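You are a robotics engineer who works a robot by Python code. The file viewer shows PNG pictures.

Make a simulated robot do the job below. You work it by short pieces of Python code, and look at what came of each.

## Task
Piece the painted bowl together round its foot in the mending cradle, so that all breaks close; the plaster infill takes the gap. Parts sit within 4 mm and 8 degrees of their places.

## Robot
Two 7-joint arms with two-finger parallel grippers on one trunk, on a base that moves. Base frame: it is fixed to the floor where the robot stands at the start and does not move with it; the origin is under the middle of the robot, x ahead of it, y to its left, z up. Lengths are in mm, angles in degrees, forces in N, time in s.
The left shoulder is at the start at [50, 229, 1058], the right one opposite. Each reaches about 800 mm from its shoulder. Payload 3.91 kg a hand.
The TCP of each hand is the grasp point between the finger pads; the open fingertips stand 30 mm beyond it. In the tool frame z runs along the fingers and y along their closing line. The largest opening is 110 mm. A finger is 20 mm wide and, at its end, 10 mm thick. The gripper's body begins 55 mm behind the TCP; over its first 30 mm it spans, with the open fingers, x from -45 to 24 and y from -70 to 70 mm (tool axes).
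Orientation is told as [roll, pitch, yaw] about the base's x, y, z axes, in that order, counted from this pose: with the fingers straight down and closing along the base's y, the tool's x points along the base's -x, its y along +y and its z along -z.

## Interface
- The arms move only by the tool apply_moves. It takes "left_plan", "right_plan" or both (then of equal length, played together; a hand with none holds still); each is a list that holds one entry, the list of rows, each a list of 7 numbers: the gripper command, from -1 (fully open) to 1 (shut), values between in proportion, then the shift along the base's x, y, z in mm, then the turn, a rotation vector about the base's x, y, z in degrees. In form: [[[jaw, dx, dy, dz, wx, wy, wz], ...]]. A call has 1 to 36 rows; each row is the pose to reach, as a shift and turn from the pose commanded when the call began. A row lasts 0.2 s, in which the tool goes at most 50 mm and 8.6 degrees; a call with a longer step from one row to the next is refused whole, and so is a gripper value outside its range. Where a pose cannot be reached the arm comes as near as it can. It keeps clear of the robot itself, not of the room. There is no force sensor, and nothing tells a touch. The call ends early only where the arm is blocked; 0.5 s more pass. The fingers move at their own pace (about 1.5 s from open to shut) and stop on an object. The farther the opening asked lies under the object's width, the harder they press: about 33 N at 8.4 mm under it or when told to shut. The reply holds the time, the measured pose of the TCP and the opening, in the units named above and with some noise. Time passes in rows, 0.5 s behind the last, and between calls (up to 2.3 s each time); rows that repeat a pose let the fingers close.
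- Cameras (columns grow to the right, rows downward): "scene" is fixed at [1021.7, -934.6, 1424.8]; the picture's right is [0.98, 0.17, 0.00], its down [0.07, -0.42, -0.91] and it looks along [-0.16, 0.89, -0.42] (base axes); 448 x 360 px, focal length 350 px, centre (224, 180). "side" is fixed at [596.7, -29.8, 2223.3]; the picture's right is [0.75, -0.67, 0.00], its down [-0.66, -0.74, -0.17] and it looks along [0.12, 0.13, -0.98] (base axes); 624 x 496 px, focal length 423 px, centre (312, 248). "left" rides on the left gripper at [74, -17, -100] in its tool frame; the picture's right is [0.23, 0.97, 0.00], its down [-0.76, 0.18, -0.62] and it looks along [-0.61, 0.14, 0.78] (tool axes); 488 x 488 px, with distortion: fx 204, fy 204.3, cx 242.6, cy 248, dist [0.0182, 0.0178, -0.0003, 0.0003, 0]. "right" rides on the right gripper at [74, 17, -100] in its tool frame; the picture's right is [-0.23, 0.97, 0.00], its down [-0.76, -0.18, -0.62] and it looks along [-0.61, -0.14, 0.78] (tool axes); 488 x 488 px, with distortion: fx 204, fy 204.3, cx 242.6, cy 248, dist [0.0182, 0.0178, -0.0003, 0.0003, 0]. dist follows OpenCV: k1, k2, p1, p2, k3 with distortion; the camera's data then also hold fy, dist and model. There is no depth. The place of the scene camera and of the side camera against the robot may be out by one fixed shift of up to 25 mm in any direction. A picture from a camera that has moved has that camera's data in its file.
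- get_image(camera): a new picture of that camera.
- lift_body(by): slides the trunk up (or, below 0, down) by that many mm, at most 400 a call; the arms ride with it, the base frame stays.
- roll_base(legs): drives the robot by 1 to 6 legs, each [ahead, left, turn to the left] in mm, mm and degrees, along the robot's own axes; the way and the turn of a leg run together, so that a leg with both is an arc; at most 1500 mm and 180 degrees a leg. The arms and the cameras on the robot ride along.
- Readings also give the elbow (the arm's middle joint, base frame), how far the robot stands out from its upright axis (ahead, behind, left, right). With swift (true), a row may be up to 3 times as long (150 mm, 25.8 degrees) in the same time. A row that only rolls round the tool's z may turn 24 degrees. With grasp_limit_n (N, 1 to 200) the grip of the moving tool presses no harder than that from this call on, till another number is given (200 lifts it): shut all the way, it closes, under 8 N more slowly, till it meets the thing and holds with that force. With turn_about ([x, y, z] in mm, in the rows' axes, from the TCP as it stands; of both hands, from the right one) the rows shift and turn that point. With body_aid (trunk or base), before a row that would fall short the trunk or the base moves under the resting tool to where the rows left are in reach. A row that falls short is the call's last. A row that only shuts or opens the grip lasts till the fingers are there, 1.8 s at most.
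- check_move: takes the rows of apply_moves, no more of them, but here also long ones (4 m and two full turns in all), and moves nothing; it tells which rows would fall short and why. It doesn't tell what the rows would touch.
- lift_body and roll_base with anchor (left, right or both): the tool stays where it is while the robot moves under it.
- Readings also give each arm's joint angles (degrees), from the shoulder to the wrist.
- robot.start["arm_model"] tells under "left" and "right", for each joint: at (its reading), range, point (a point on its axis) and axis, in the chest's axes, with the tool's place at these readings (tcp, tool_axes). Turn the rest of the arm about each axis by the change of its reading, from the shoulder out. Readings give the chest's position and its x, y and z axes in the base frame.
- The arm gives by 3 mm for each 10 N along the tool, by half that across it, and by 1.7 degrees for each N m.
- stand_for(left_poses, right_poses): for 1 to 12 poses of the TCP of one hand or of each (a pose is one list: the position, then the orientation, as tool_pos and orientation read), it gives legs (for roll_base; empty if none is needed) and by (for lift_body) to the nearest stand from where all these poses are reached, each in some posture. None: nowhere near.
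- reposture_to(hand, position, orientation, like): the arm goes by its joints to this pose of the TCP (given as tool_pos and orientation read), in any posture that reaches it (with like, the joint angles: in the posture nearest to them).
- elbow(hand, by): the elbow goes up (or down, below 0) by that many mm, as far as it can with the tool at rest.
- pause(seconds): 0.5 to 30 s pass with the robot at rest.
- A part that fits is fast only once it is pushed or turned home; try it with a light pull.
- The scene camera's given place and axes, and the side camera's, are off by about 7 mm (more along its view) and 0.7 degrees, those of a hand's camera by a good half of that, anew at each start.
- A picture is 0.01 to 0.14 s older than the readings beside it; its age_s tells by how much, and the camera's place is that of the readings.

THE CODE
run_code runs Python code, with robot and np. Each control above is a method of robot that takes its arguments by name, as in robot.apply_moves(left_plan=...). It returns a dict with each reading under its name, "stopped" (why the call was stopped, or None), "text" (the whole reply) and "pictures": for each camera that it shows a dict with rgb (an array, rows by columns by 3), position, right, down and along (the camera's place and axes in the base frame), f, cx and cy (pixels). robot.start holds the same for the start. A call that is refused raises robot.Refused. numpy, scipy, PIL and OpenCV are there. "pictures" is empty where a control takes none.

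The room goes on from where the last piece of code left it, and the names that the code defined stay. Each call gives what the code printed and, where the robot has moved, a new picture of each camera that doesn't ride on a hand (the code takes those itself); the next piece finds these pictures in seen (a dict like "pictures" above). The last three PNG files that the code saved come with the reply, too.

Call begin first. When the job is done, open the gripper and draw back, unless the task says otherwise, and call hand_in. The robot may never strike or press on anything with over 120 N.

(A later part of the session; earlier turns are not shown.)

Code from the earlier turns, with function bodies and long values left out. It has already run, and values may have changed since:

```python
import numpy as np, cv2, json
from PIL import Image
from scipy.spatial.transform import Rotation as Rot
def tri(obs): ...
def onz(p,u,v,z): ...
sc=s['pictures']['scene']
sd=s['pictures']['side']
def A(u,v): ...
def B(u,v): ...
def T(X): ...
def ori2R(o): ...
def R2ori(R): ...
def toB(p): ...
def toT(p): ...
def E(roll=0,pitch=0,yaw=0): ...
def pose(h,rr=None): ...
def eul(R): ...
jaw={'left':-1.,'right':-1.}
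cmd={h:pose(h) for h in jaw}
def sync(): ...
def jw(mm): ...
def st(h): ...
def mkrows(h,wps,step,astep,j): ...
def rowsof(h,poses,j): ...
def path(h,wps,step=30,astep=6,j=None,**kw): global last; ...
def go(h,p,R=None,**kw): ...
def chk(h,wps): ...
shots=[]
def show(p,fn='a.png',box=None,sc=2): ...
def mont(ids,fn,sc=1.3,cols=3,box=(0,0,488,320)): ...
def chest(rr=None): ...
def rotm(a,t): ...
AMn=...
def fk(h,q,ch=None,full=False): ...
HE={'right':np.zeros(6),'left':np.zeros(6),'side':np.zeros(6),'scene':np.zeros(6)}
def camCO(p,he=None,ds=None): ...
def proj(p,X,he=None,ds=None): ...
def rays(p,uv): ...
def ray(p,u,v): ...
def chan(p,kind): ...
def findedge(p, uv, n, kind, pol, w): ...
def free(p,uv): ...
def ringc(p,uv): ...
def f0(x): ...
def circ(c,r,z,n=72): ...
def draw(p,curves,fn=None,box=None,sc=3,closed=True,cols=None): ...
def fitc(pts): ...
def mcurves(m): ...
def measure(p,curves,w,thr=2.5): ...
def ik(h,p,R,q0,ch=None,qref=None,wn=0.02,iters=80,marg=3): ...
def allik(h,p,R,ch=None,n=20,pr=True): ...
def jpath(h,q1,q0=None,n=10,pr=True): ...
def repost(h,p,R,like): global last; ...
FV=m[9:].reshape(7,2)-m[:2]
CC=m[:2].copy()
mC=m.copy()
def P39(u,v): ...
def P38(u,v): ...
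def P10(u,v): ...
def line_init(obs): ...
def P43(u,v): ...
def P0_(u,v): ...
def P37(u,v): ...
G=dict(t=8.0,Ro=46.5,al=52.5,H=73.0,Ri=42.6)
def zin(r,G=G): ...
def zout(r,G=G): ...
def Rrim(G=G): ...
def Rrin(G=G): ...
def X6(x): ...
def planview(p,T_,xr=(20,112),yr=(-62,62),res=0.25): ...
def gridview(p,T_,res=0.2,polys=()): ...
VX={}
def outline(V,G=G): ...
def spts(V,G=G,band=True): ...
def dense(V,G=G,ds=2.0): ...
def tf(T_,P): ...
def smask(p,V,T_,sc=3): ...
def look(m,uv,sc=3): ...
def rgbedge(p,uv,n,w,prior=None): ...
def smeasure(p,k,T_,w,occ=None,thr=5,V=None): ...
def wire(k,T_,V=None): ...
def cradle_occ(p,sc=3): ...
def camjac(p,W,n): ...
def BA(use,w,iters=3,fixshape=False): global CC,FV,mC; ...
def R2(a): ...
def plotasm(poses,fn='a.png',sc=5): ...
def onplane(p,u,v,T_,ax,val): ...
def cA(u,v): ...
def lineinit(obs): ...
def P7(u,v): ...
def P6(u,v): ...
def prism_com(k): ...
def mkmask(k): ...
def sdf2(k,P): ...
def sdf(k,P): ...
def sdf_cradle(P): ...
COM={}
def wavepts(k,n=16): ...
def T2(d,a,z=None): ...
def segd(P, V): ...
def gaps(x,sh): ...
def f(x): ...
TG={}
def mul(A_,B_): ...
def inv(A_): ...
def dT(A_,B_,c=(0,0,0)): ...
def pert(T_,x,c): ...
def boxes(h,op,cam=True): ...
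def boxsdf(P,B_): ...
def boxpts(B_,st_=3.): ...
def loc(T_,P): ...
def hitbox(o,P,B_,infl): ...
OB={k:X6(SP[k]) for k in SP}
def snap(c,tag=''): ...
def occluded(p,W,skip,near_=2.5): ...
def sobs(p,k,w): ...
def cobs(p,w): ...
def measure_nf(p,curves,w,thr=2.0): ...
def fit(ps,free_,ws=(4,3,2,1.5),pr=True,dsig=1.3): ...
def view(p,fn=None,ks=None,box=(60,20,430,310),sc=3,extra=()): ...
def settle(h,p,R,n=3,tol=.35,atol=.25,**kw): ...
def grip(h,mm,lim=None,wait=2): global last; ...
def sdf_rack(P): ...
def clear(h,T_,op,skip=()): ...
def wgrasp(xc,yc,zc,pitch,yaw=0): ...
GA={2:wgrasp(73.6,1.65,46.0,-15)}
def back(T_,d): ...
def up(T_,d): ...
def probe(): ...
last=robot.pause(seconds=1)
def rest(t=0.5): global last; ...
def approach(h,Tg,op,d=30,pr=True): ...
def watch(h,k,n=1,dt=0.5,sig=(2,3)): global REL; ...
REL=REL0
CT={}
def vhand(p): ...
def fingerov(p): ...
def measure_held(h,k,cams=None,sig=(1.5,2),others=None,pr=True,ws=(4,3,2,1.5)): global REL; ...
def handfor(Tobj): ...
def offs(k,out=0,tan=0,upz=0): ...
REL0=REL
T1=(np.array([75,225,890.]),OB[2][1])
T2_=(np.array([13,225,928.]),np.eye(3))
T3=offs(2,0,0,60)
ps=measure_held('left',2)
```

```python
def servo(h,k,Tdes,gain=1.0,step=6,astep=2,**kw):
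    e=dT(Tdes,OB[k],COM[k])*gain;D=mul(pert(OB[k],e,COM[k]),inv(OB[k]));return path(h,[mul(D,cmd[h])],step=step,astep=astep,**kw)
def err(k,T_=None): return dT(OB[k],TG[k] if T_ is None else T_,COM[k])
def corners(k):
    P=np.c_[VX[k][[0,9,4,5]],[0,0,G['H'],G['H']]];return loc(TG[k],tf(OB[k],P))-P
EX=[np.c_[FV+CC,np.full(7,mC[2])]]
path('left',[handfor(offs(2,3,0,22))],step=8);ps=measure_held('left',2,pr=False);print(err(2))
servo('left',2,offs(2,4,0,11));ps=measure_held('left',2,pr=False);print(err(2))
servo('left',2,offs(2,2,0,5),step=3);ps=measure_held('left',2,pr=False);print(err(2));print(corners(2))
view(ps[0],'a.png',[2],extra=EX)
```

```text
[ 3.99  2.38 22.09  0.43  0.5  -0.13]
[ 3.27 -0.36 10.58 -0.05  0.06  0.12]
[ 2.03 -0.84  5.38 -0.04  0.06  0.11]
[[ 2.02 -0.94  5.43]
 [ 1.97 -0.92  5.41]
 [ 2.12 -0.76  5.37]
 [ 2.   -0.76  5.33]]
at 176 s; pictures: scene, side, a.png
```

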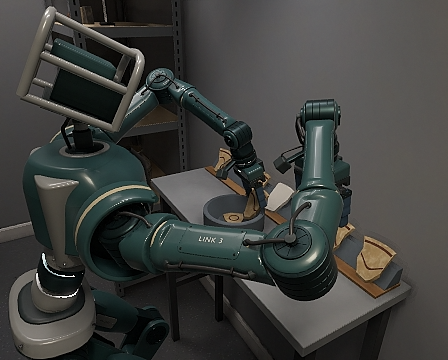

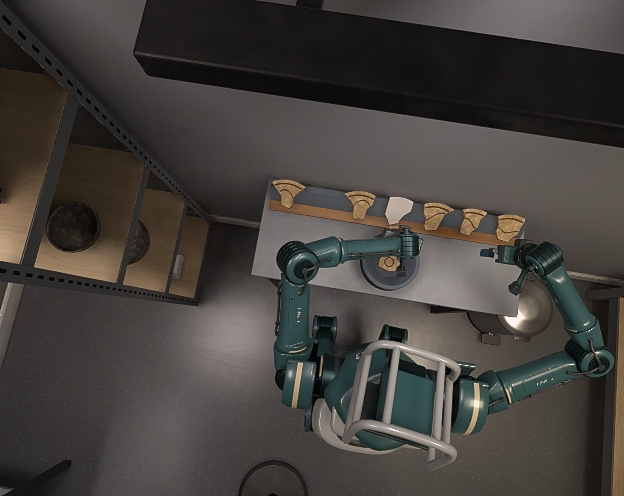

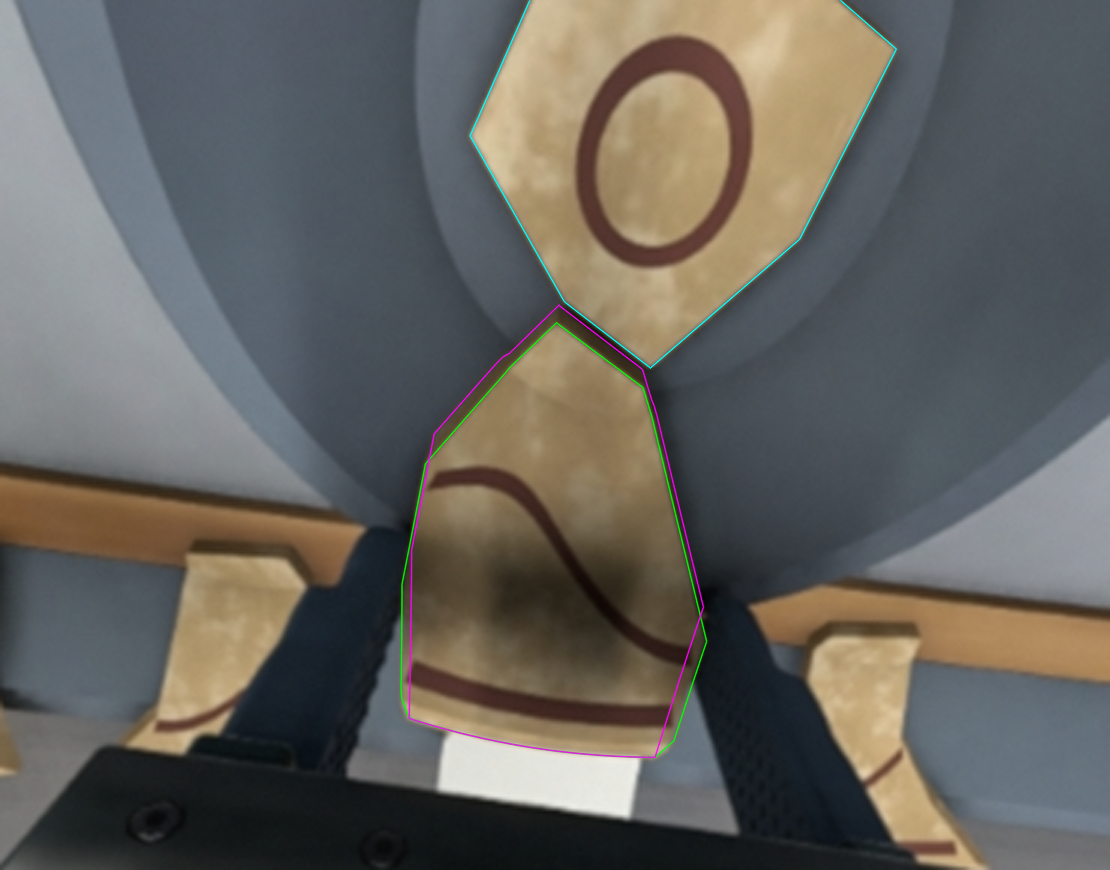

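```python
for it in range(4):
    servo('left',2,offs(2,0.4,0,1.3),gain=1.0 if it==0 else 0.8,step=2);ps=measure_held('left',2,pr=False);e=err(2);print(e,dT(REL,REL0,COM[2]),last['left_opening'])
    if abs(e[1])<0.45 and e[2]<2 and -0.3<e[0]<1.2: break
view(ps[0],'a.png',[2],extra=EX)
```

```text
[ 0.8   0.3   2.14 -0.07 -0.24  0.07] [ 0.01 -0.05 -0.05  0.37 -0.14  0.39] 73.2
[ 0.62  0.25  1.25 -0.09 -0.15  0.05] [-0.02 -0.03 -0.02  0.34 -0.08  0.38] 73.2
at 178 s; pictures: scene, side, a.png
```

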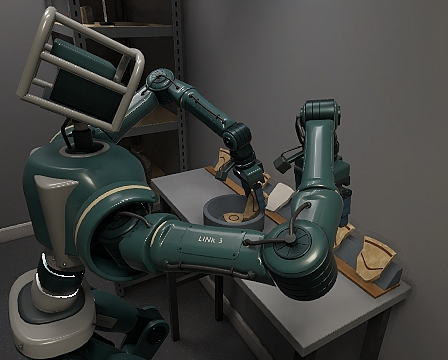

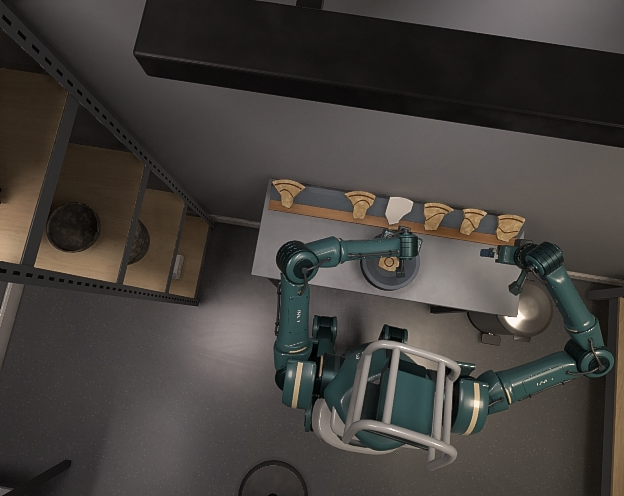

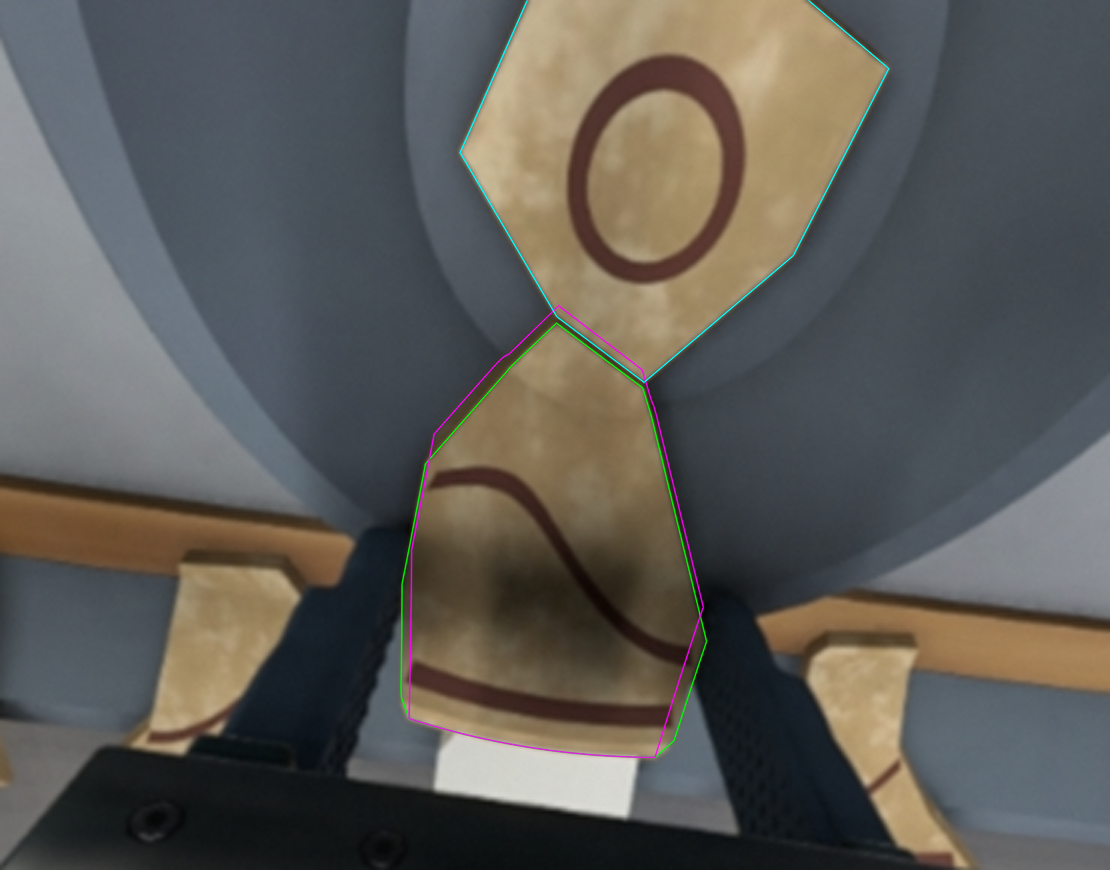

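```python
print(grip('left',84));rest()
OB[2]=TG[2];p=snap('left');fit([p],{2:(2,3)},pr=False);print('after release',err(2))
go('left',*back(cmd['left'],25),step=6);go('left',(30,-10,1010),E(0,-12,0));rest()
p=snap('left');fit([p],{2:(2,3)});print(err(2));print(corners(2));view(p,'a.png',[],extra=[])
```

```text
84.1
after release [ 0.05  0.23 -0.06 -0.55 -0.23 -0.26]
 fit {'l1': (141, 0.13), 'l2': (100, 0.09), 'l3': (60, 0.12), 'l4': (39, 0.11), 'l5': (45, 0.1), 'l6': (167, 0.15), 'l0': (169, 0.09)}
  obj 2 moved [-0.17 -0.01 -0.1   0.46  1.02  0.85] sd [0.34 0.14 0.38 0.8  0.89 0.79]
  ds left [-1.09  0.04  0.78 -0.    0.01 -0.03]
[-0.12  0.23 -0.16 -0.09  0.8   0.59]
[[-0.51 -0.26  0.43]
 [-0.75 -0.17  0.28]
 [ 0.64  0.59 -0.53]
 [-0.02  0.56 -0.6 ]]
at 182 s; pictures: scene, side, a.png
```

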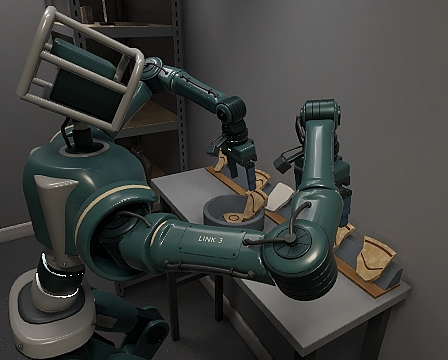

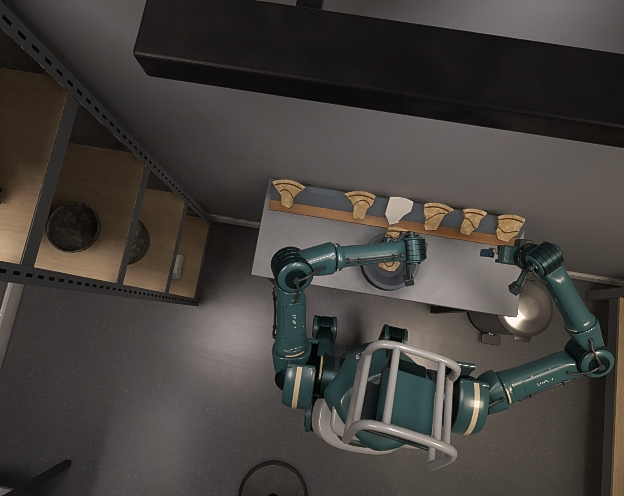

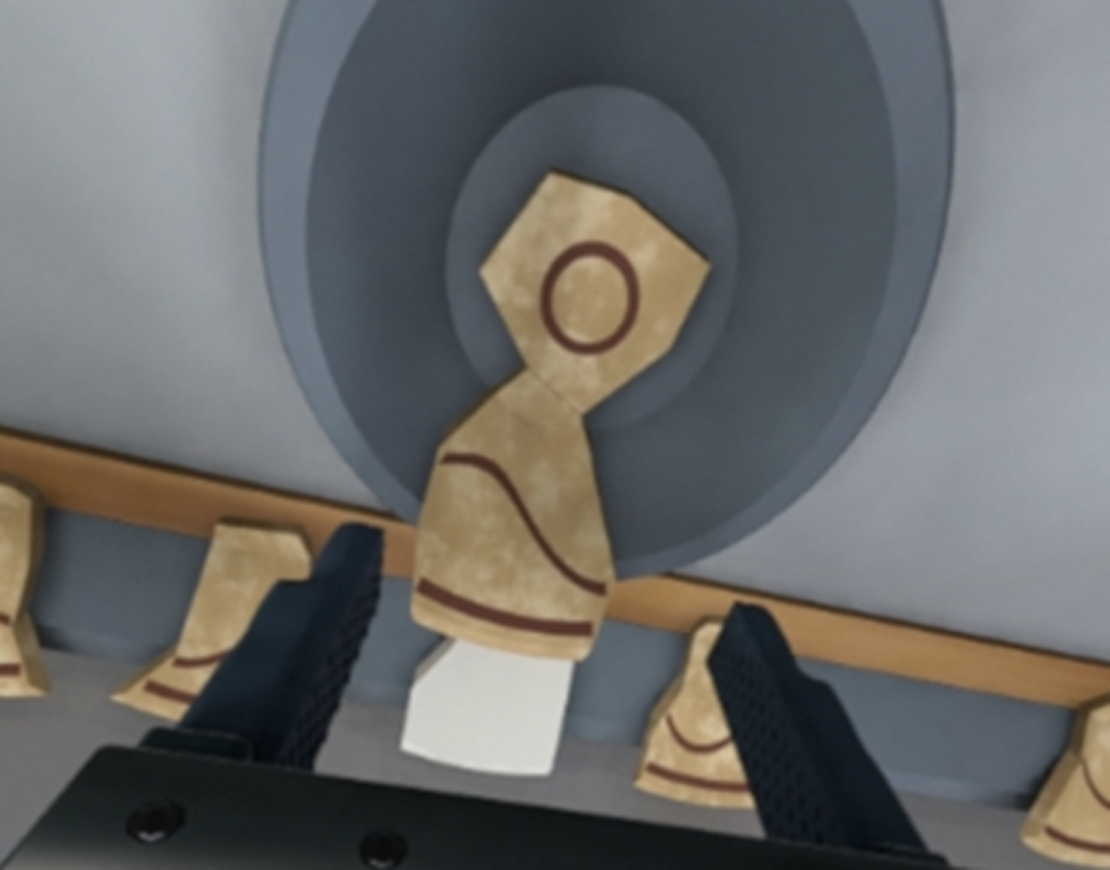

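```python
OB[2]=pert(TG[2],[0,.23,0,0,0,.1],COM[2])
AL=np.radians(52.5)
def pinch(h,phi=0,zt=54.,lean=0):
    rm=G['Ro']+zt/np.tan(AL)-3.45/np.sin(AL);R=E(-37.5,0,-90) if h=='left' else E(37.5,0,90)
    n=np.array([-np.sin(AL),0,np.cos(AL)]);R=Rot.from_rotvec(n*lean,degrees=True).as_matrix()@R
    Q=Rot.from_euler('z',phi,degrees=True).as_matrix();return (Q@(np.array([rm,0,zt])-30*R[:,2]),Q@R)
def neck(xf,zf,yc,pitch,yaw):
    R=E(0,pitch,yaw);tip=np.array([xf,yc,zf])+10*R[:,0];return (tip-30*R[:,2],R)
def handgap(hA,TA,oA,hB,TB,oB):
    return boxsdf(loc(TB,tf(TA,boxpts(boxes(hA,oA)))),boxes(hB,oB)).min()
def contact(k,Tg):
    "where the pads meet the sherd: per side width and pad coordinates (x,z) of points within 0.5 mm"
    a,b=dense(VX[k],ds=.5);P=np.vstack([a+(b-a)*f for f in np.linspace(0,1,16)]);L=loc(Tg,P);m=(np.abs(L[:,0])<=10)&(L[:,2]<=30)&(L[:,2]>-30);out=[]
    for s_ in(1,-1):
        y=s_*L[m,1];c=L[m][y>y.max()-.5];out.append((round(s_*y.max(),1),'x',np.round([c[:,0].min(),c[:,0].max()],1).tolist(),'z',np.round([c[:,2].min(),c[:,2].max()],1).tolist()))
    return out
GA[3]=neck(56.5,12.2,-2.3,-12,-1.5);GA[5]=neck(57,13,-2.4,-12,-2.3);GA[1]=neck(57.5,13.5,-0.1,-12,0.8)
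for k,hA,hB in((3,'left','right'),(5,'right','left'),(1,'left','right')):
    c=contact(k,GA[k]);wd=c[0][0]-c[1][0];print(k,c,wd,clear(hA,mul(OB[k],GA[k]),wd+9),'closed',clear(hA,mul(OB[k],GA[k]),wd)['rack'],'gap',handgap(hA,GA[k],wd+10,hB,pinch(hB),24))
    o_=OB[k];OB[k]=TG[k];print('   place',clear(hB,mul(TG[k],pinch(hB)),16));OB[k]=o_
def follow(h,q,wps,ch,pr=False):
    rg=AMn[h]['rg'];mm=999;umax=-999;pp,RR=fk(h,q,ch);worst=None
    for p,R in wps:
        rv=Rot.from_matrix(R@RR.T).as_rotvec();n=int(max(1,np.linalg.norm(p-pp)//60+1,np.linalg.norm(rv)//.3+1))
        for i in range(1,n+1):
            q,e,pts=ik(h,pp+(p-pp)*i/n,Rot.from_rotvec(rv*i/n).as_matrix()@RR,q,ch,wn=0.02,iters=16,marg=0)
            mg=np.minimum(q-rg[:,0],rg[:,1]-q);m_=mg.min()-e
            if m_<mm:mm=m_;worst=mg.argmin()+1
            umax=max(umax,pts[3,0]+65,pts[5,0]+45)
        pp,RR=p,R
        if pr:print(np.round(q),round(e,1),'elbow',np.round(pts[3]),'wrist',np.round(pts[5]))
    return round(mm),worst,round(umax),q
def CH(u,v,z,yaw=0):return (np.array([u,v,z],float),Rot.from_euler('z',yaw,degrees=True).as_matrix())
def TS(u,v,z,az):return (np.array([u,v,z],float),Rot.from_euler('z',az,degrees=True).as_matrix())
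HO=TS(0,-160,872,-90)
for ch in (CH(-400,0,1058),CH(-400,-120,1058),CH(-400,-120,1160),CH(-400,-200,1160),CH(-350,-150,1200),CH(-450,-150,1160)):
    a=follow('left',np.array([120,20,-105,90,105,-80,60.]),[mul(OB[3],GA[3]),mul(TS(20,108,950,0),GA[3]),mul(up(HO,80),GA[3]),mul(HO,GA[3])],ch)
    b=[follow('right',np.array(q0,float),[mul(HO,pinch('right')),mul(up(TG[3],70),pinch('right')),mul(TG[3],pinch('right'))],ch)[:3] for q0 in([115,50,-90,100,-70,90,-130],[115,50,-90,100,110,-90,50])]
    print(ch[0],a[:3],b)
```

```text
3 [(np.float64(20.7), 'x', [-10.0, -3.5], 'z', [18.8, 29.8]), (np.float64(-20.6), 'x', [-10.0, -3.2], 'z', [18.3, 29.9])] 41.3 {'wall': 53.8, 'table': 15.8, 'rack': 0.6, 'cradle': 39.9, 3: 4.4} closed 0.7 gap 13.447959350114182
   place {'wall': 75.3, 'table': 58.5, 'rack': 53.1, 'cradle': 5.1, 2: 14.2, 3: 4.1}
5 [(np.float64(23.7), 'x', [-9.9, -6.1], 'z', [17.6, 29.6]), (np.float64(-23.4), 'x', [-10.0, -6.3], 'z', [17.4, 29.5])] 47.099999999999994 {'wall': 53.8, 'table': 16.5, 'rack': 0.3, 'cradle': 40.7, 2: 24.3, 5: 4.1} closed 0.4 gap 13.409909533061505
   place {'wall': 36.0, 'table': 58.5, 'rack': 50.8, 'cradle': 4.9, 2: 18.6, 5: 4.1}
1 [(np.float64(19.6), 'x', [-9.9, -4.8], 'z', [19.6, 29.9]), (np.float64(-19.9), 'x', [-10.0, -5.6], 'z', [18.5, 30.0])] 39.5 {'wall': 52.2, 'table': 17.0, 'rack': 0.6, 'cradle': 220.3, 1: 4.3} closed 0.7 gap 13.588260337814773
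   place {'wall': 290.0, 'table': 58.5, 'rack': 177.8, 'cradle': 5.2, 1: 4.1}
[-400.    0. 1058.] (8, np.int64(2), 149) [(13, np.int64(7), 163), (21, np.int64(6), 163)]
[-400. -120. 1058.] (24, np.int64(6), 149) [(21, np.int64(7), 163), (26, np.int64(6), 163)]
[-400. -120. 1160.] (30, np.int64(4), 149) [(15, np.int64(7), 163), (28, np.int64(4), 163)]
[-400. -200. 1160.] (28, np.int64(4), 149) [(17, np.int64(7), 163), (28, np.int64(4), 163)]
[-350. -150. 1200.] (18, np.int64(4), 149) [(19, np.int64(4), 163), (19, np.int64(4), 163)]
[-450. -150. 1160.] (32, np.int64(6), 149) [(7, np.int64(7), 163), (29, np.int64(6), 163)]
at 182 s; pictures: none, as the robot has not moved
```

```python
go('left',(0,160,1050),E(0,-12,0))
last=robot.lift_body(by=70);sync()
last=robot.roll_base(legs=[[0,-120,0]]);sync();print(chest()[0],last['stopped']);st('left');st('right')
go('right',(0,-420,1180),E(0,-60,20));st('right')
q0=np.array(last['right_joint angles']);q1=q0+[0,0,0,0,180,-2*q0[5],180];q1[6]=(q1[6]+180)%360-180;print(q1)
jpath('right',q1)
```

```text
[-397.42 -117.69 1129.9 ] None
left p [   0.37   41.95 1120.9 ] eul [ -0.1 -11.7  -0.2] open 84.1 q [140.3, 41.3, -114.7, 114.2, 117.0, -81.4, 64.1] elb [-189.04  304.74 1312.6 ] stopped None
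right p [  41.5  -419.89 1129.2 ] eul [ -0.1 -10.2   0. ] open 110.1 q [112.6, 61.1, -83.4, 103.8, -79.7, 105.5, -135.4] elb [-195.59 -606.88 1197.3 ] stopped None
right p [   0.12 -421.03 1180.9 ] eul [ -0.  -60.   20.3] open 110.1 q [109.9, 93.7, -73.1, 134.2, -89.6, 61.8, -152.8] elb [-352.06 -656.62 1135.2 ] stopped None
[109.9  93.7 -73.1 134.2  90.4 -61.8  27.2]
0.0 tcp [  -0. -420. 1182.] wrist [-155. -477. 1277.] elbow [-349. -658. 1136.] z [ 0.81  0.3  -0.5 ]
0.1 tcp [ -21. -364. 1204.] wrist [-155. -477. 1277.] elbow [-349. -658. 1136.] z [ 0.71  0.59 -0.38]
0.2 tcp [ -42. -328. 1243.] wrist [-155. -477. 1277.] elbow [-349. -658. 1136.] z [ 0.59  0.78 -0.18]
0.3 tcp [ -55. -316. 1291.] wrist [-155. -477. 1277.] elbow [-349. -658. 1136.] z [0.53 0.85 0.07]
0.4 tcp [ -54. -326. 1334.] wrist [-155. -477. 1277.] elbow [-349. -658. 1136.] z [0.53 0.79 0.3 ]
0.5 tcp [ -39. -352. 1361.] wrist [-155. -477. 1277.] elbow [-349. -658. 1136.] z [0.61 0.65 0.44]
0.6 tcp [ -14. -385. 1365.] wrist [-155. -477. 1277.] elbow [-349. -658. 1136.] z [0.74 0.48 0.46]
0.7 tcp [  12. -413. 1342.] wrist [-155. -477. 1277.] elbow [-349. -658. 1136.] z [0.88 0.33 0.34]
0.8 tcp [  28. -430. 1296.] wrist [-155. -477. 1277.] elbow [-349. -658. 1136.] z [0.96 0.25 0.1 ]
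0.9 tcp [  26. -431. 1239.] wrist [-155. -477. 1277.] elbow [-349. -658. 1136.] z [ 0.95  0.24 -0.2 ]
1.0 tcp [  -0. -420. 1182.] wrist [-155. -477. 1277.] elbow [-349. -658. 1136.] z [ 0.81  0.3  -0.5 ]
at 190 s; pictures: scene, side
```

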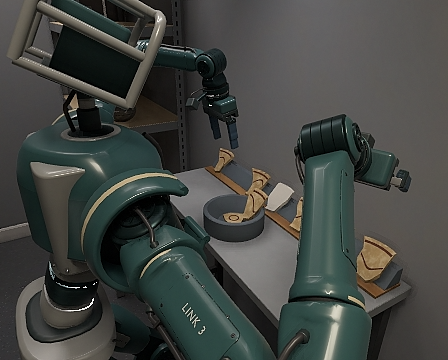

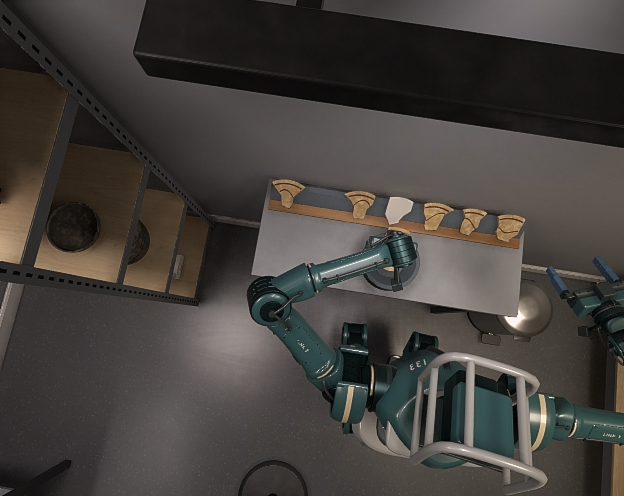

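```python
for z in(150,900):print(z,T(onz(sd,616,350,z)),T(onz(sd,590,293,0)))
p=shots[57]
for z in(800,900,1000):print(z,onz(p,*cA(500,655),z),onz(p,*cA(660,682),z))
print(onz(shots[8],100,150,0))
repost('right',*cmd['right'],q1)
go('right',(20,-380,1060),E(15,-10,0));st('right')
```

```text
Traceback (most recent call last):
  File "code2", line 19, in onz
    o,d=ray(p,u,v);return o+d*(z-o[2])/d[2]
        ~~~^^^^^^^
  File "code13", line 24, in ray
    o,d=rays(p,[u,v]);return o,d[0]
        ~~~~^^^^^^^^^
  File "code13", line 16, in rays
    uv=np.atleast_2d(np.array(uv,float));C,o=camCO(p)
                                             ~~~~~^^^
  File "code13", line 6, in camCO
    x=(HE[p['cam']] if he is None else he)+(p.get('ds',np.zeros(6)) if ds is None else ds)
          ~^^^^^^^
KeyError: 'cam'
at 190 s; pictures: none, as the robot has not moved
```

```python
sd['cam']='side';sc['cam']='scene'
for z in(150,900):print(z,T(onz(sd,616,350,z)),T(onz(sd,590,293,0)))
p=shots[57]
for z in(800,900):print(z,onz(p,*cA(500,655),z),onz(p,*cA(660,682),z))
print(onz(shots[8],100,150,0))
repost('right',*cmd['right'],q1)
go('right',(20,-380,1060),E(15,-10,0));st('right')
```

```text
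150 [ -126.55 -1241.24   150.  ] [  152.23 -1203.24     0.  ]
900 [-160.88 -715.79  900.  ] [  152.23 -1203.24     0.  ]
800 [ -218.97 -2236.68   800.  ] [  293.27 -2044.64   800.  ]
900 [ -138.61 -1303.06   900.  ] [  180.38 -1183.47   900.  ]
[  133.5  -1249.34     0.  ]
right p [   0.32 -420.94 1179.5 ] eul [  0.1 -59.8  20. ] open 110.1 q [104.3, 93.8, -68.0, 134.2, 90.6, -61.4, 27.1] elb [-350.81 -657.77 1135.9 ] stopped None
right p [  21.25 -381.56 1059.4 ] eul [ 14.9 -10.    0.1] open 110.1 q [99.0, 68.9, -78.7, 114.4, 104.4, -88.7, 46.7] elb [-218.2  -628.17 1154.7 ] stopped None
at 197 s; pictures: scene, side
```

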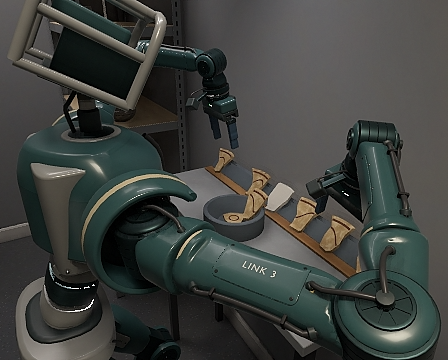

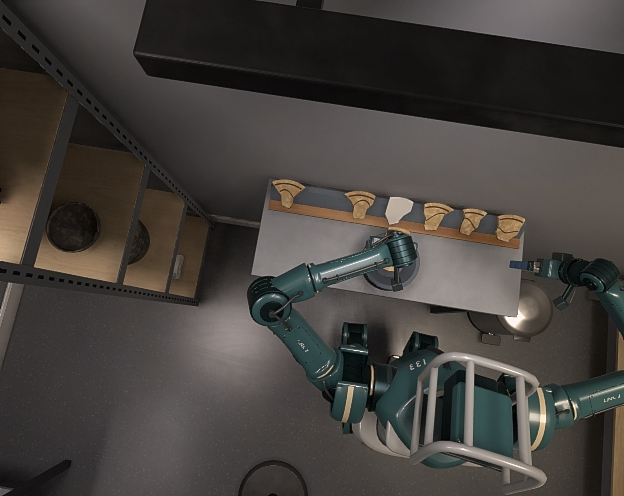

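```python
GA[3]=neck(56.8,12.6,-2.3,-16,-1.5);GA[5]=neck(57.3,13.2,-2.4,-16,-2.3);GA[1]=neck(57.8,13.8,-0.1,-16,0.8)
k=3;Tg=mul(OB[k],GA[k]);print(contact(k,GA[k]),clear('left',Tg,52),handgap('left',GA[k],51,'right',pinch('right'),24))
def approach(h,Tg,op,d=25,pr=True,tol=0.9):
    if abs(last[h+'_opening']-op)>1: grip(h,op)
    go(h,*back(Tg,d));rest()
    for it,dd in enumerate((d,6,0,0,0)):
        p=snap(h);fit([p],{},ws=(4,2,1.5),pr=False);Tv=vhand(p);e=dT(Tv,back(Tg,dd))
        if pr:print('hand err',dd,e)
        if dd==0 and (np.abs(e[:3]).max()<tol or it==4): break
        nxt=back(Tg,6 if it==0 else 0);D=mul(nxt,inv(Tv));Tn=mul(D,cmd[h])
        if dd==0: Tn=(cmd[h][0]+0.7*(Tn[0]-cmd[h][0]),cmd[h][1])
        go(h,*Tn,step=7 if it==0 else 3);rest()
    return p
go('left',*back(Tg,90),j=jw(52))
p=approach('left',Tg,52);st('left');view(p,'a.png',[3],extra=fingerov(p))
```

```text
[(np.float64(20.7), 'x', [-10.0, -3.0], 'z', [19.5, 29.9]), (np.float64(-20.6), 'x', [-10.0, -2.8], 'z', [19.0, 30.0])] {'wall': 60.0, 'table': 14.8, 'rack': 0.6, 'cradle': 36.6, 3: 5.2} 19.187239902632115
hand err 25 [-1.14 -0.81 -0.43  0.07  0.09 -0.24]
hand err 6 [ 0.41 -0.01 -0.38 -0.16 -0.04  0.11]
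hand err 0 [ 0.73  0.55  1.26 -0.13 -0.07  0.1 ]
hand err 0 [-0.86 -0.   -0.56 -0.15 -0.04  0.11]
left p [141.95 106.02 898.4 ] eul [ -0.  -15.9  -1.5] open 51.8 q [107.9, 40.5, -124.1, 95.1, 88.7, -56.8, 52.7] elb [-110.35  301.3  1191.6 ] stopped None
at 204 s; pictures: scene, side, a.png
```

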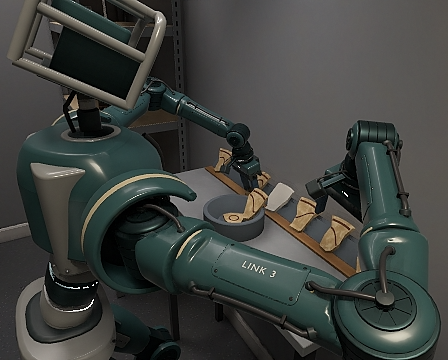

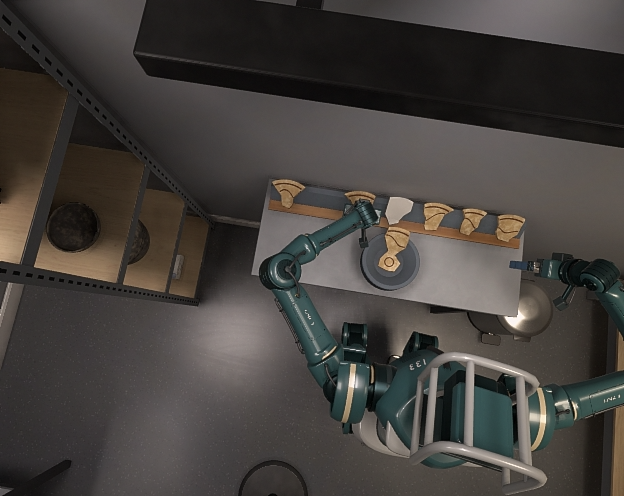

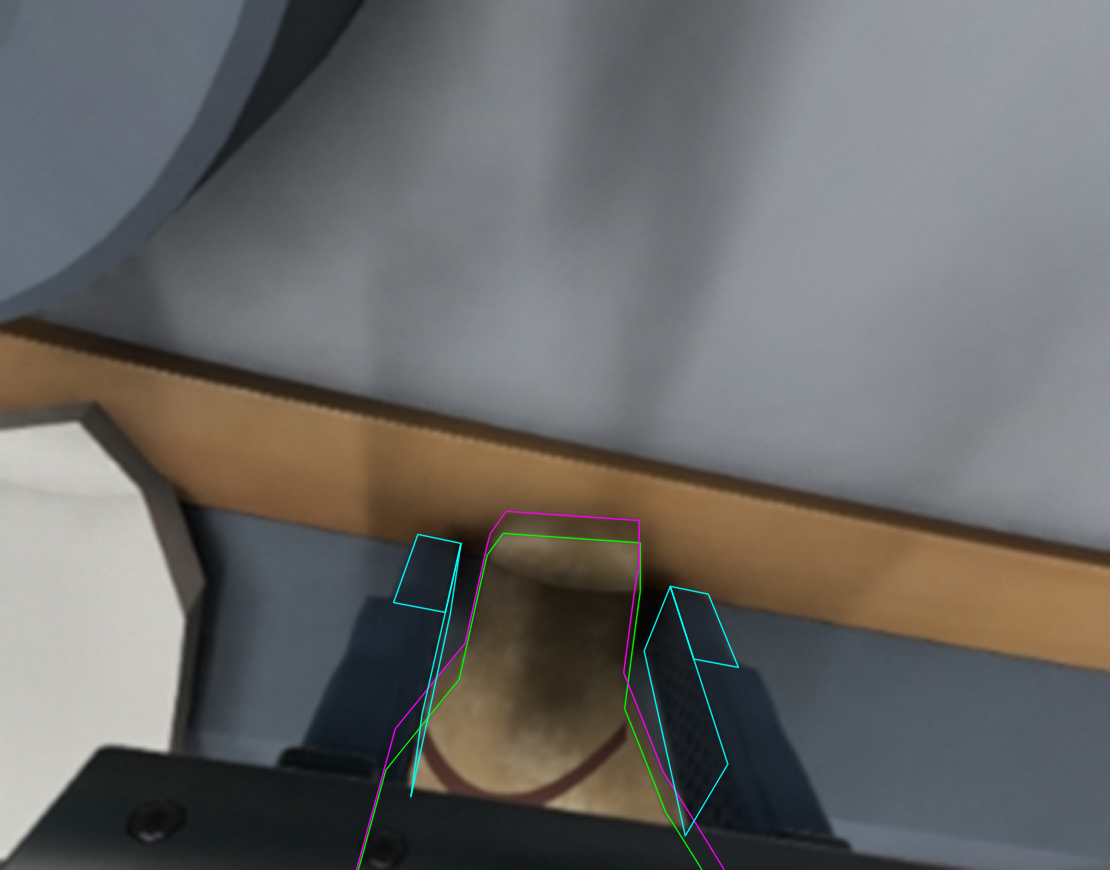

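```python
def pick_test(h,k,force=30):
    global REL,REL0
    p=snap(h);fit([p],{},ws=(4,2,1.5),pr=False);REL=mul(inv(vhand(p)),OB[k]);REL0=REL;o0=OB[k]
    print('closed on',grip(h,0,force))
    def rep(n):
        ps=measure_held(h,k,pr=False,sig=(2,4));print(n,'open',last[h+'_opening'],'in-hand',dT(REL,REL0,COM[k]),'vs rack',dT(OB[k],o0,COM[k]));return ps
    ps=rep('closed');im=[view(ps[0],None,[k],(130,130,360,310),2.1)]
    c0=cmd[h][0].copy();R=cmd[h][1]
    go(h,c0+[-2.5,0,4],step=2);ps=rep('lifted');im.append(view(ps[0],None,[k],(130,130,360,310),2.1))
    if last[h+'_opening']>20:
        path(h,[(c0+[-5,2,9],R),(c0+[-4,-2,4],R),(c0+[-8,0,9],R),(c0+[-5,0,6],R)],step=10);ps=rep('shaken');im.append(view(ps[0],None,[k],(130,130,360,310),2.1))
    Image.fromarray(np.hstack(im)).save('a.png')
pick_test('left',3)
```

```text
closed on 39.8
closed open 39.8 in-hand [ 0.03 -0.31 -0.02  0.36  1.31  0.62] vs rack [ 0.37 -0.58 -0.52  0.35  1.34  0.57]
lifted open 39.8 in-hand [ 0.23 -0.32 -0.13  1.14  0.72  1.34] vs rack [-2.55 -0.78  2.76  1.19  0.89  1.36]
shaken open 39.8 in-hand [ 0.12 -0.53 -0.02  1.58  1.03  1.43] vs rack [-4.66 -0.39  4.9   1.53  1.07  1.37]
at 209 s; pictures: scene, side, a.png
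```

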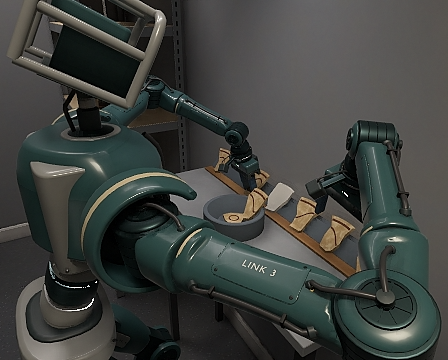

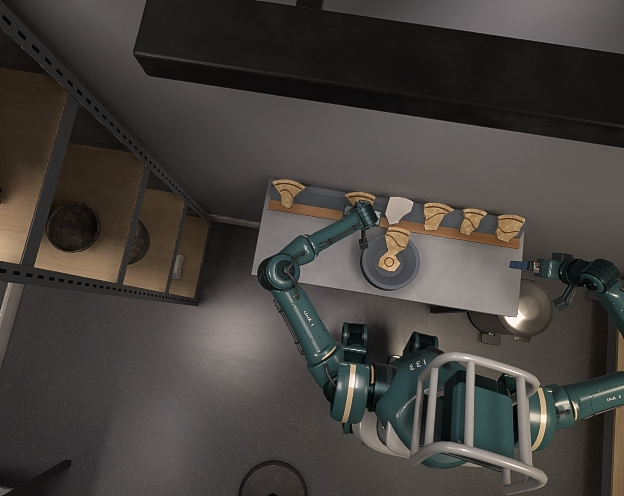

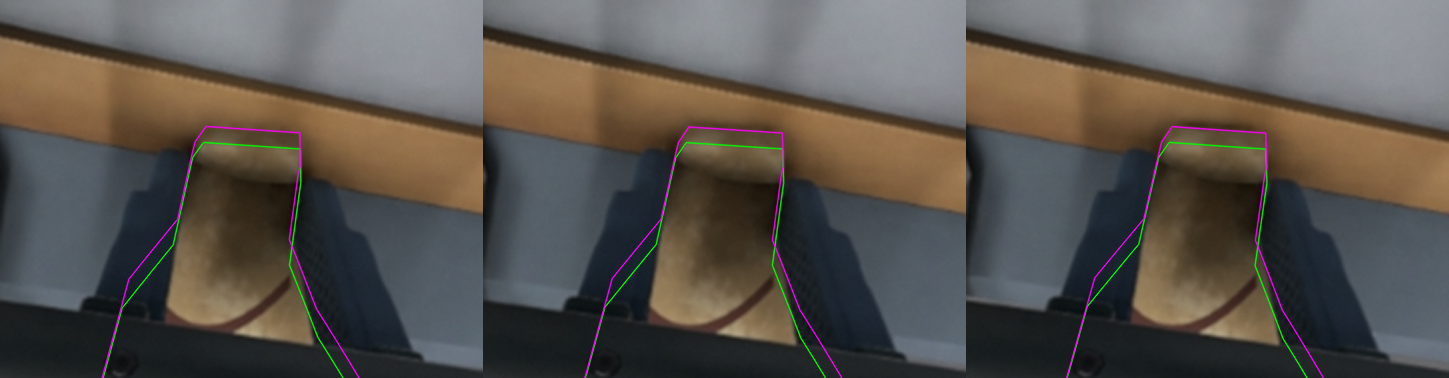

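```python
def solidpts(k):
    a,b=dense(VX[k],ds=2.5);xs,ys=np.meshgrid(np.arange(20,105,4.),np.arange(-64,65,4.));P=np.c_[xs.ravel(),ys.ravel()];P=P[sdf2(k,P)<0];r=np.hypot(*P.T)
    return np.vstack([a,b,(a+b)/2,np.c_[P,zout(r)],np.c_[P,zin(r)]])
SPT={k:solidpts(k) for k in VX}
FOOT=(FV+CC).astype(np.float32)
def objclear(k,T_):
    W=tf(T_,SPT[k]);out={'o_wall':230-W[:,0].max(),'o_table':W[:,2].min()-851,'o_rack':sdf_rack(W).min(),'o_cradle':sdf_cradle(W).min()}
    for j in OB:
        if j!=k:
            d=sdf(j,loc(OB[j],W)).min()
            if d<25: out['o_%d'%j]=d
    return out
def pathclear(h,wps,op,k=None,start=None,other=True):
    pp,Rp=start or cmd[h];best={};o='left' if h=='right' else 'right'
    for p,R in wps:
        rv=Rot.from_matrix(R@Rp.T).as_rotvec();n=int(max(1,np.linalg.norm(p-pp)//12+1,np.linalg.norm(rv)//.1+1))
        for i in range(1,n+1):
            Th=(pp+(p-pp)*i/n,Rot.from_rotvec(rv*i/n).as_matrix()@Rp);c=clear(h,Th,op,skip=(k,))
            if k: c.update(objclear(k,mul(Th,REL)))
            if other: c['hand']=handgap(h,Th,op,o,pose(o),last[o+'_opening'])
            for a,b in c.items(): best[a]=min(best.get(a,1e9),round(float(b),1))
        pp,Rp=p,R
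    return best
HO=TS(5,235,868,-90)
wps=[handfor(x) for x in (TS(80,120,872,0),TS(40,200,872,-15),TS(15,235,870,-60),HO)]
print(pathclear('left',wps,40,3),chk('left',wps))
print(follow('right',np.array(last['right_joint angles']),[back(mul(HO,pinch('right')),70),mul(HO,pinch('right'))],chest(),True),clear('right',mul(HO,pinch('right')),24))
print(follow('left',np.array(last['left_joint angles']),wps,chest(),True))
```

```text
{'wall': 74.0, 'table': 23.6, 'rack': 16.5, 'cradle': 39.6, 'o_wall': 38.5, 'o_table': 17.0, 'o_rack': 9.3, 'o_cradle': 51.2, 'hand': 376.7} every row is in reach
[ 86.  -1. -82.  85.  89. -61.  85.] 0.0 elbow [ -39. -322. 1112.] wrist [   5.  -27. 1152.]
[ 80.  -9. -85.  75.  84. -57.  82.] 0.0 elbow [ -49. -280. 1079.] wrist [   5.   16. 1097.]
(14, np.int64(2), 50, array([ 80.19,  -8.85, -84.72,  75.21,  83.65, -56.78,  82.14])) {'wall': 180.0, 'table': 57.6, 'rack': 96.6, 'cradle': 25.5}
[ 104.   49. -115.  102.   83.  -62.   52.] 0.0 elbow [-139.  334. 1173.] wrist [  64.  127. 1092.]
[  95.   67. -103.  108.   84.  -65.   24.] 0.0 elbow [-212.  388. 1137.] wrist [  26.  211. 1092.]
[ 85.  74. -92. 108.  97. -70. -31.] 0.0 elbow [-246.  403. 1120.] wrist [  13.  252. 1090.]
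[ 81.  74. -87. 108. 102. -78. -61.] 0.0 elbow [-247.  403. 1114.] wrist [  12.  251. 1088.]
(32, np.int64(3), 109, array([ 81.09,  73.99, -87.11, 108.24, 101.54, -77.9 , -60.93]))
at 209 s; pictures: scene, side
```

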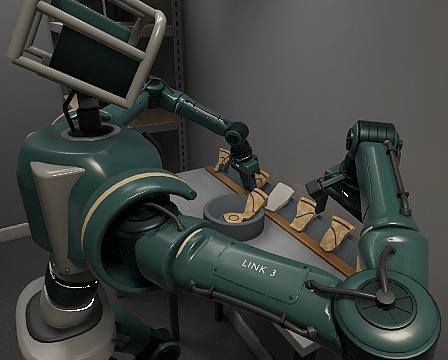

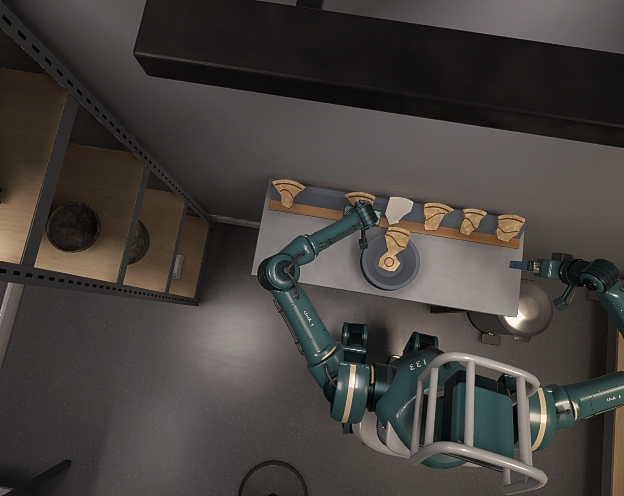

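```python
path('left',wps,step=10,astep=3);ps=measure_held('left',3,pr=False,sig=(1,2));print(last['left_opening'],dT(REL,REL0,COM[3]));st('left')
GB=pinch('right');Tb=mul(OB[3],GB)
w2=[(np.array([5,-120,1060.]),E(30,0,0)),back(Tb,90),back(Tb,50)];print(pathclear('right',w2,26),chk('right',w2))
path('right',w2,j=jw(26),step=25);st('right')
ps=measure_held('left',3,['left','right'],sig=(1.5,3))
view(ps[1],'a.png',[3],extra=fingerov(ps[1]))
```

```text
39.8 [ 0.53 -0.11 -0.58  1.44  1.24  1.69]
left p [  5.99 195.29 905.9 ] eul [ -1.4 -17.1 -92.4] open 39.8 q [109.4, 71.7, -120.9, 108.4, 108.2, -69.1, -62.8] elb [-243.3   398.32 1155.7 ] stopped None
{'wall': 174.0, 'table': 96.2, 'rack': 102.3, 'cradle': 40.0, 'hand': 32.8, 3: 17.2} every row is in reach
right p [  6.12  98.76 985.9 ] eul [37.7  0.   0.4] open 25.8 q [88.7, -2.2, -87.4, 82.6, 92.6, -54.9, 83.3] elb [ -38.43 -314.99 1124.1 ] stopped None
 fit {'l3': (32, 0.13), 'r1': (37, 0.1), 'r2': (17, 0.2), 'r3': (45, 0.21), 'r0': (112, 0.09)}
  obj 3 moved [ 0.45 -0.38 -0.15 -1.2  -1.51 -1.33] sd [0.43 0.36 0.59 0.25 0.18 0.33]
  ds left [ 0.12 -0.19 -0.24 -0.01  0.01 -0.03]
  ds right [-0.67  0.5  -0.18 -0.01 -0.08 -0.02]
at 223 s; pictures: scene, side, a.png
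```

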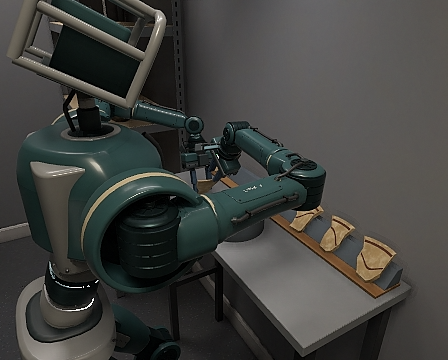

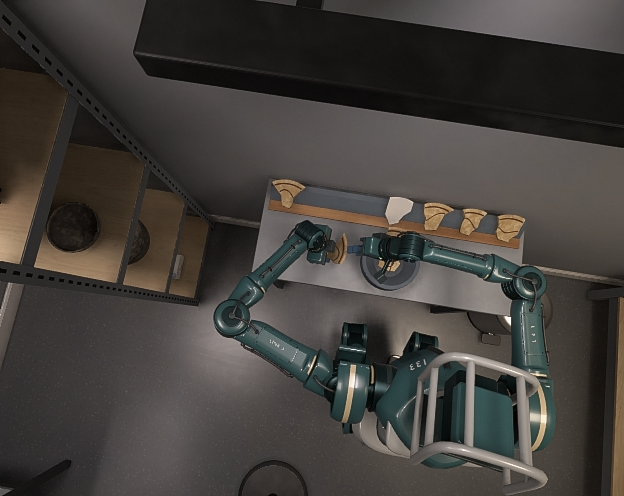

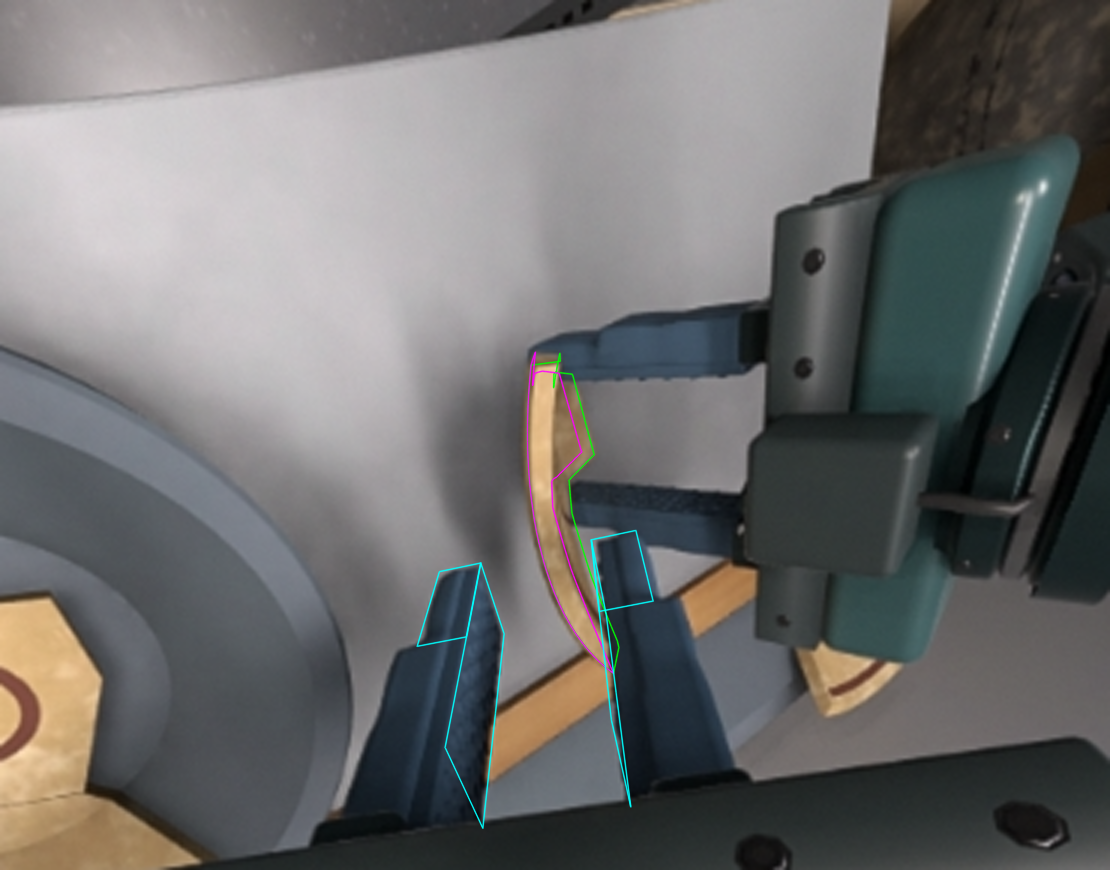

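```python
def slide_on(hA,hB,k,GB,dists=(22,0,0,0)):
    global REL
    ps=measure_held(hA,k,[hA,hB],sig=(1,1),pr=False)
    for i,d in enumerate(dists):
        Tv=vhand(ps[1]);Tb=back(mul(OB[k],GB),d);e=dT(Tv,Tb)
        if i>1 and abs(e[1])<0.6 and np.abs(e[:3]).max()<1.5 and np.abs(e[3:]).max()<1: break
        Tn=mul(mul(Tb,inv(Tv)),cmd[hB])
        if i>1:Tn=(cmd[hB][0]+0.7*(Tn[0]-cmd[hB][0]),Tn[1])
        if not path(hB,[Tn],step=6,astep=2): break
        ps=measure_held(hA,k,[hA,hB],sig=(1,1),pr=False);print(d,'B err',dT(vhand(ps[1]),back(mul(OB[k],GB),d)),'A open',last[hA+'_opening'])
    return ps
print(chk('right',[back(mul(OB[3],GB),d) for d in (25,10,0,-5)]))
ps=slide_on('left','right',3,GB);view(ps[1],'a.png',[3],extra=fingerov(ps[1]))
```

```text
every row is in reach
22 B err [ 0.58 -0.03  0.28  0.03 -0.19 -1.02] A open 39.8
0 B err [-0.82  0.58  0.07  0.25  0.29 -0.87] A open 39.8
at 227 s; pictures: scene, side, a.png
```

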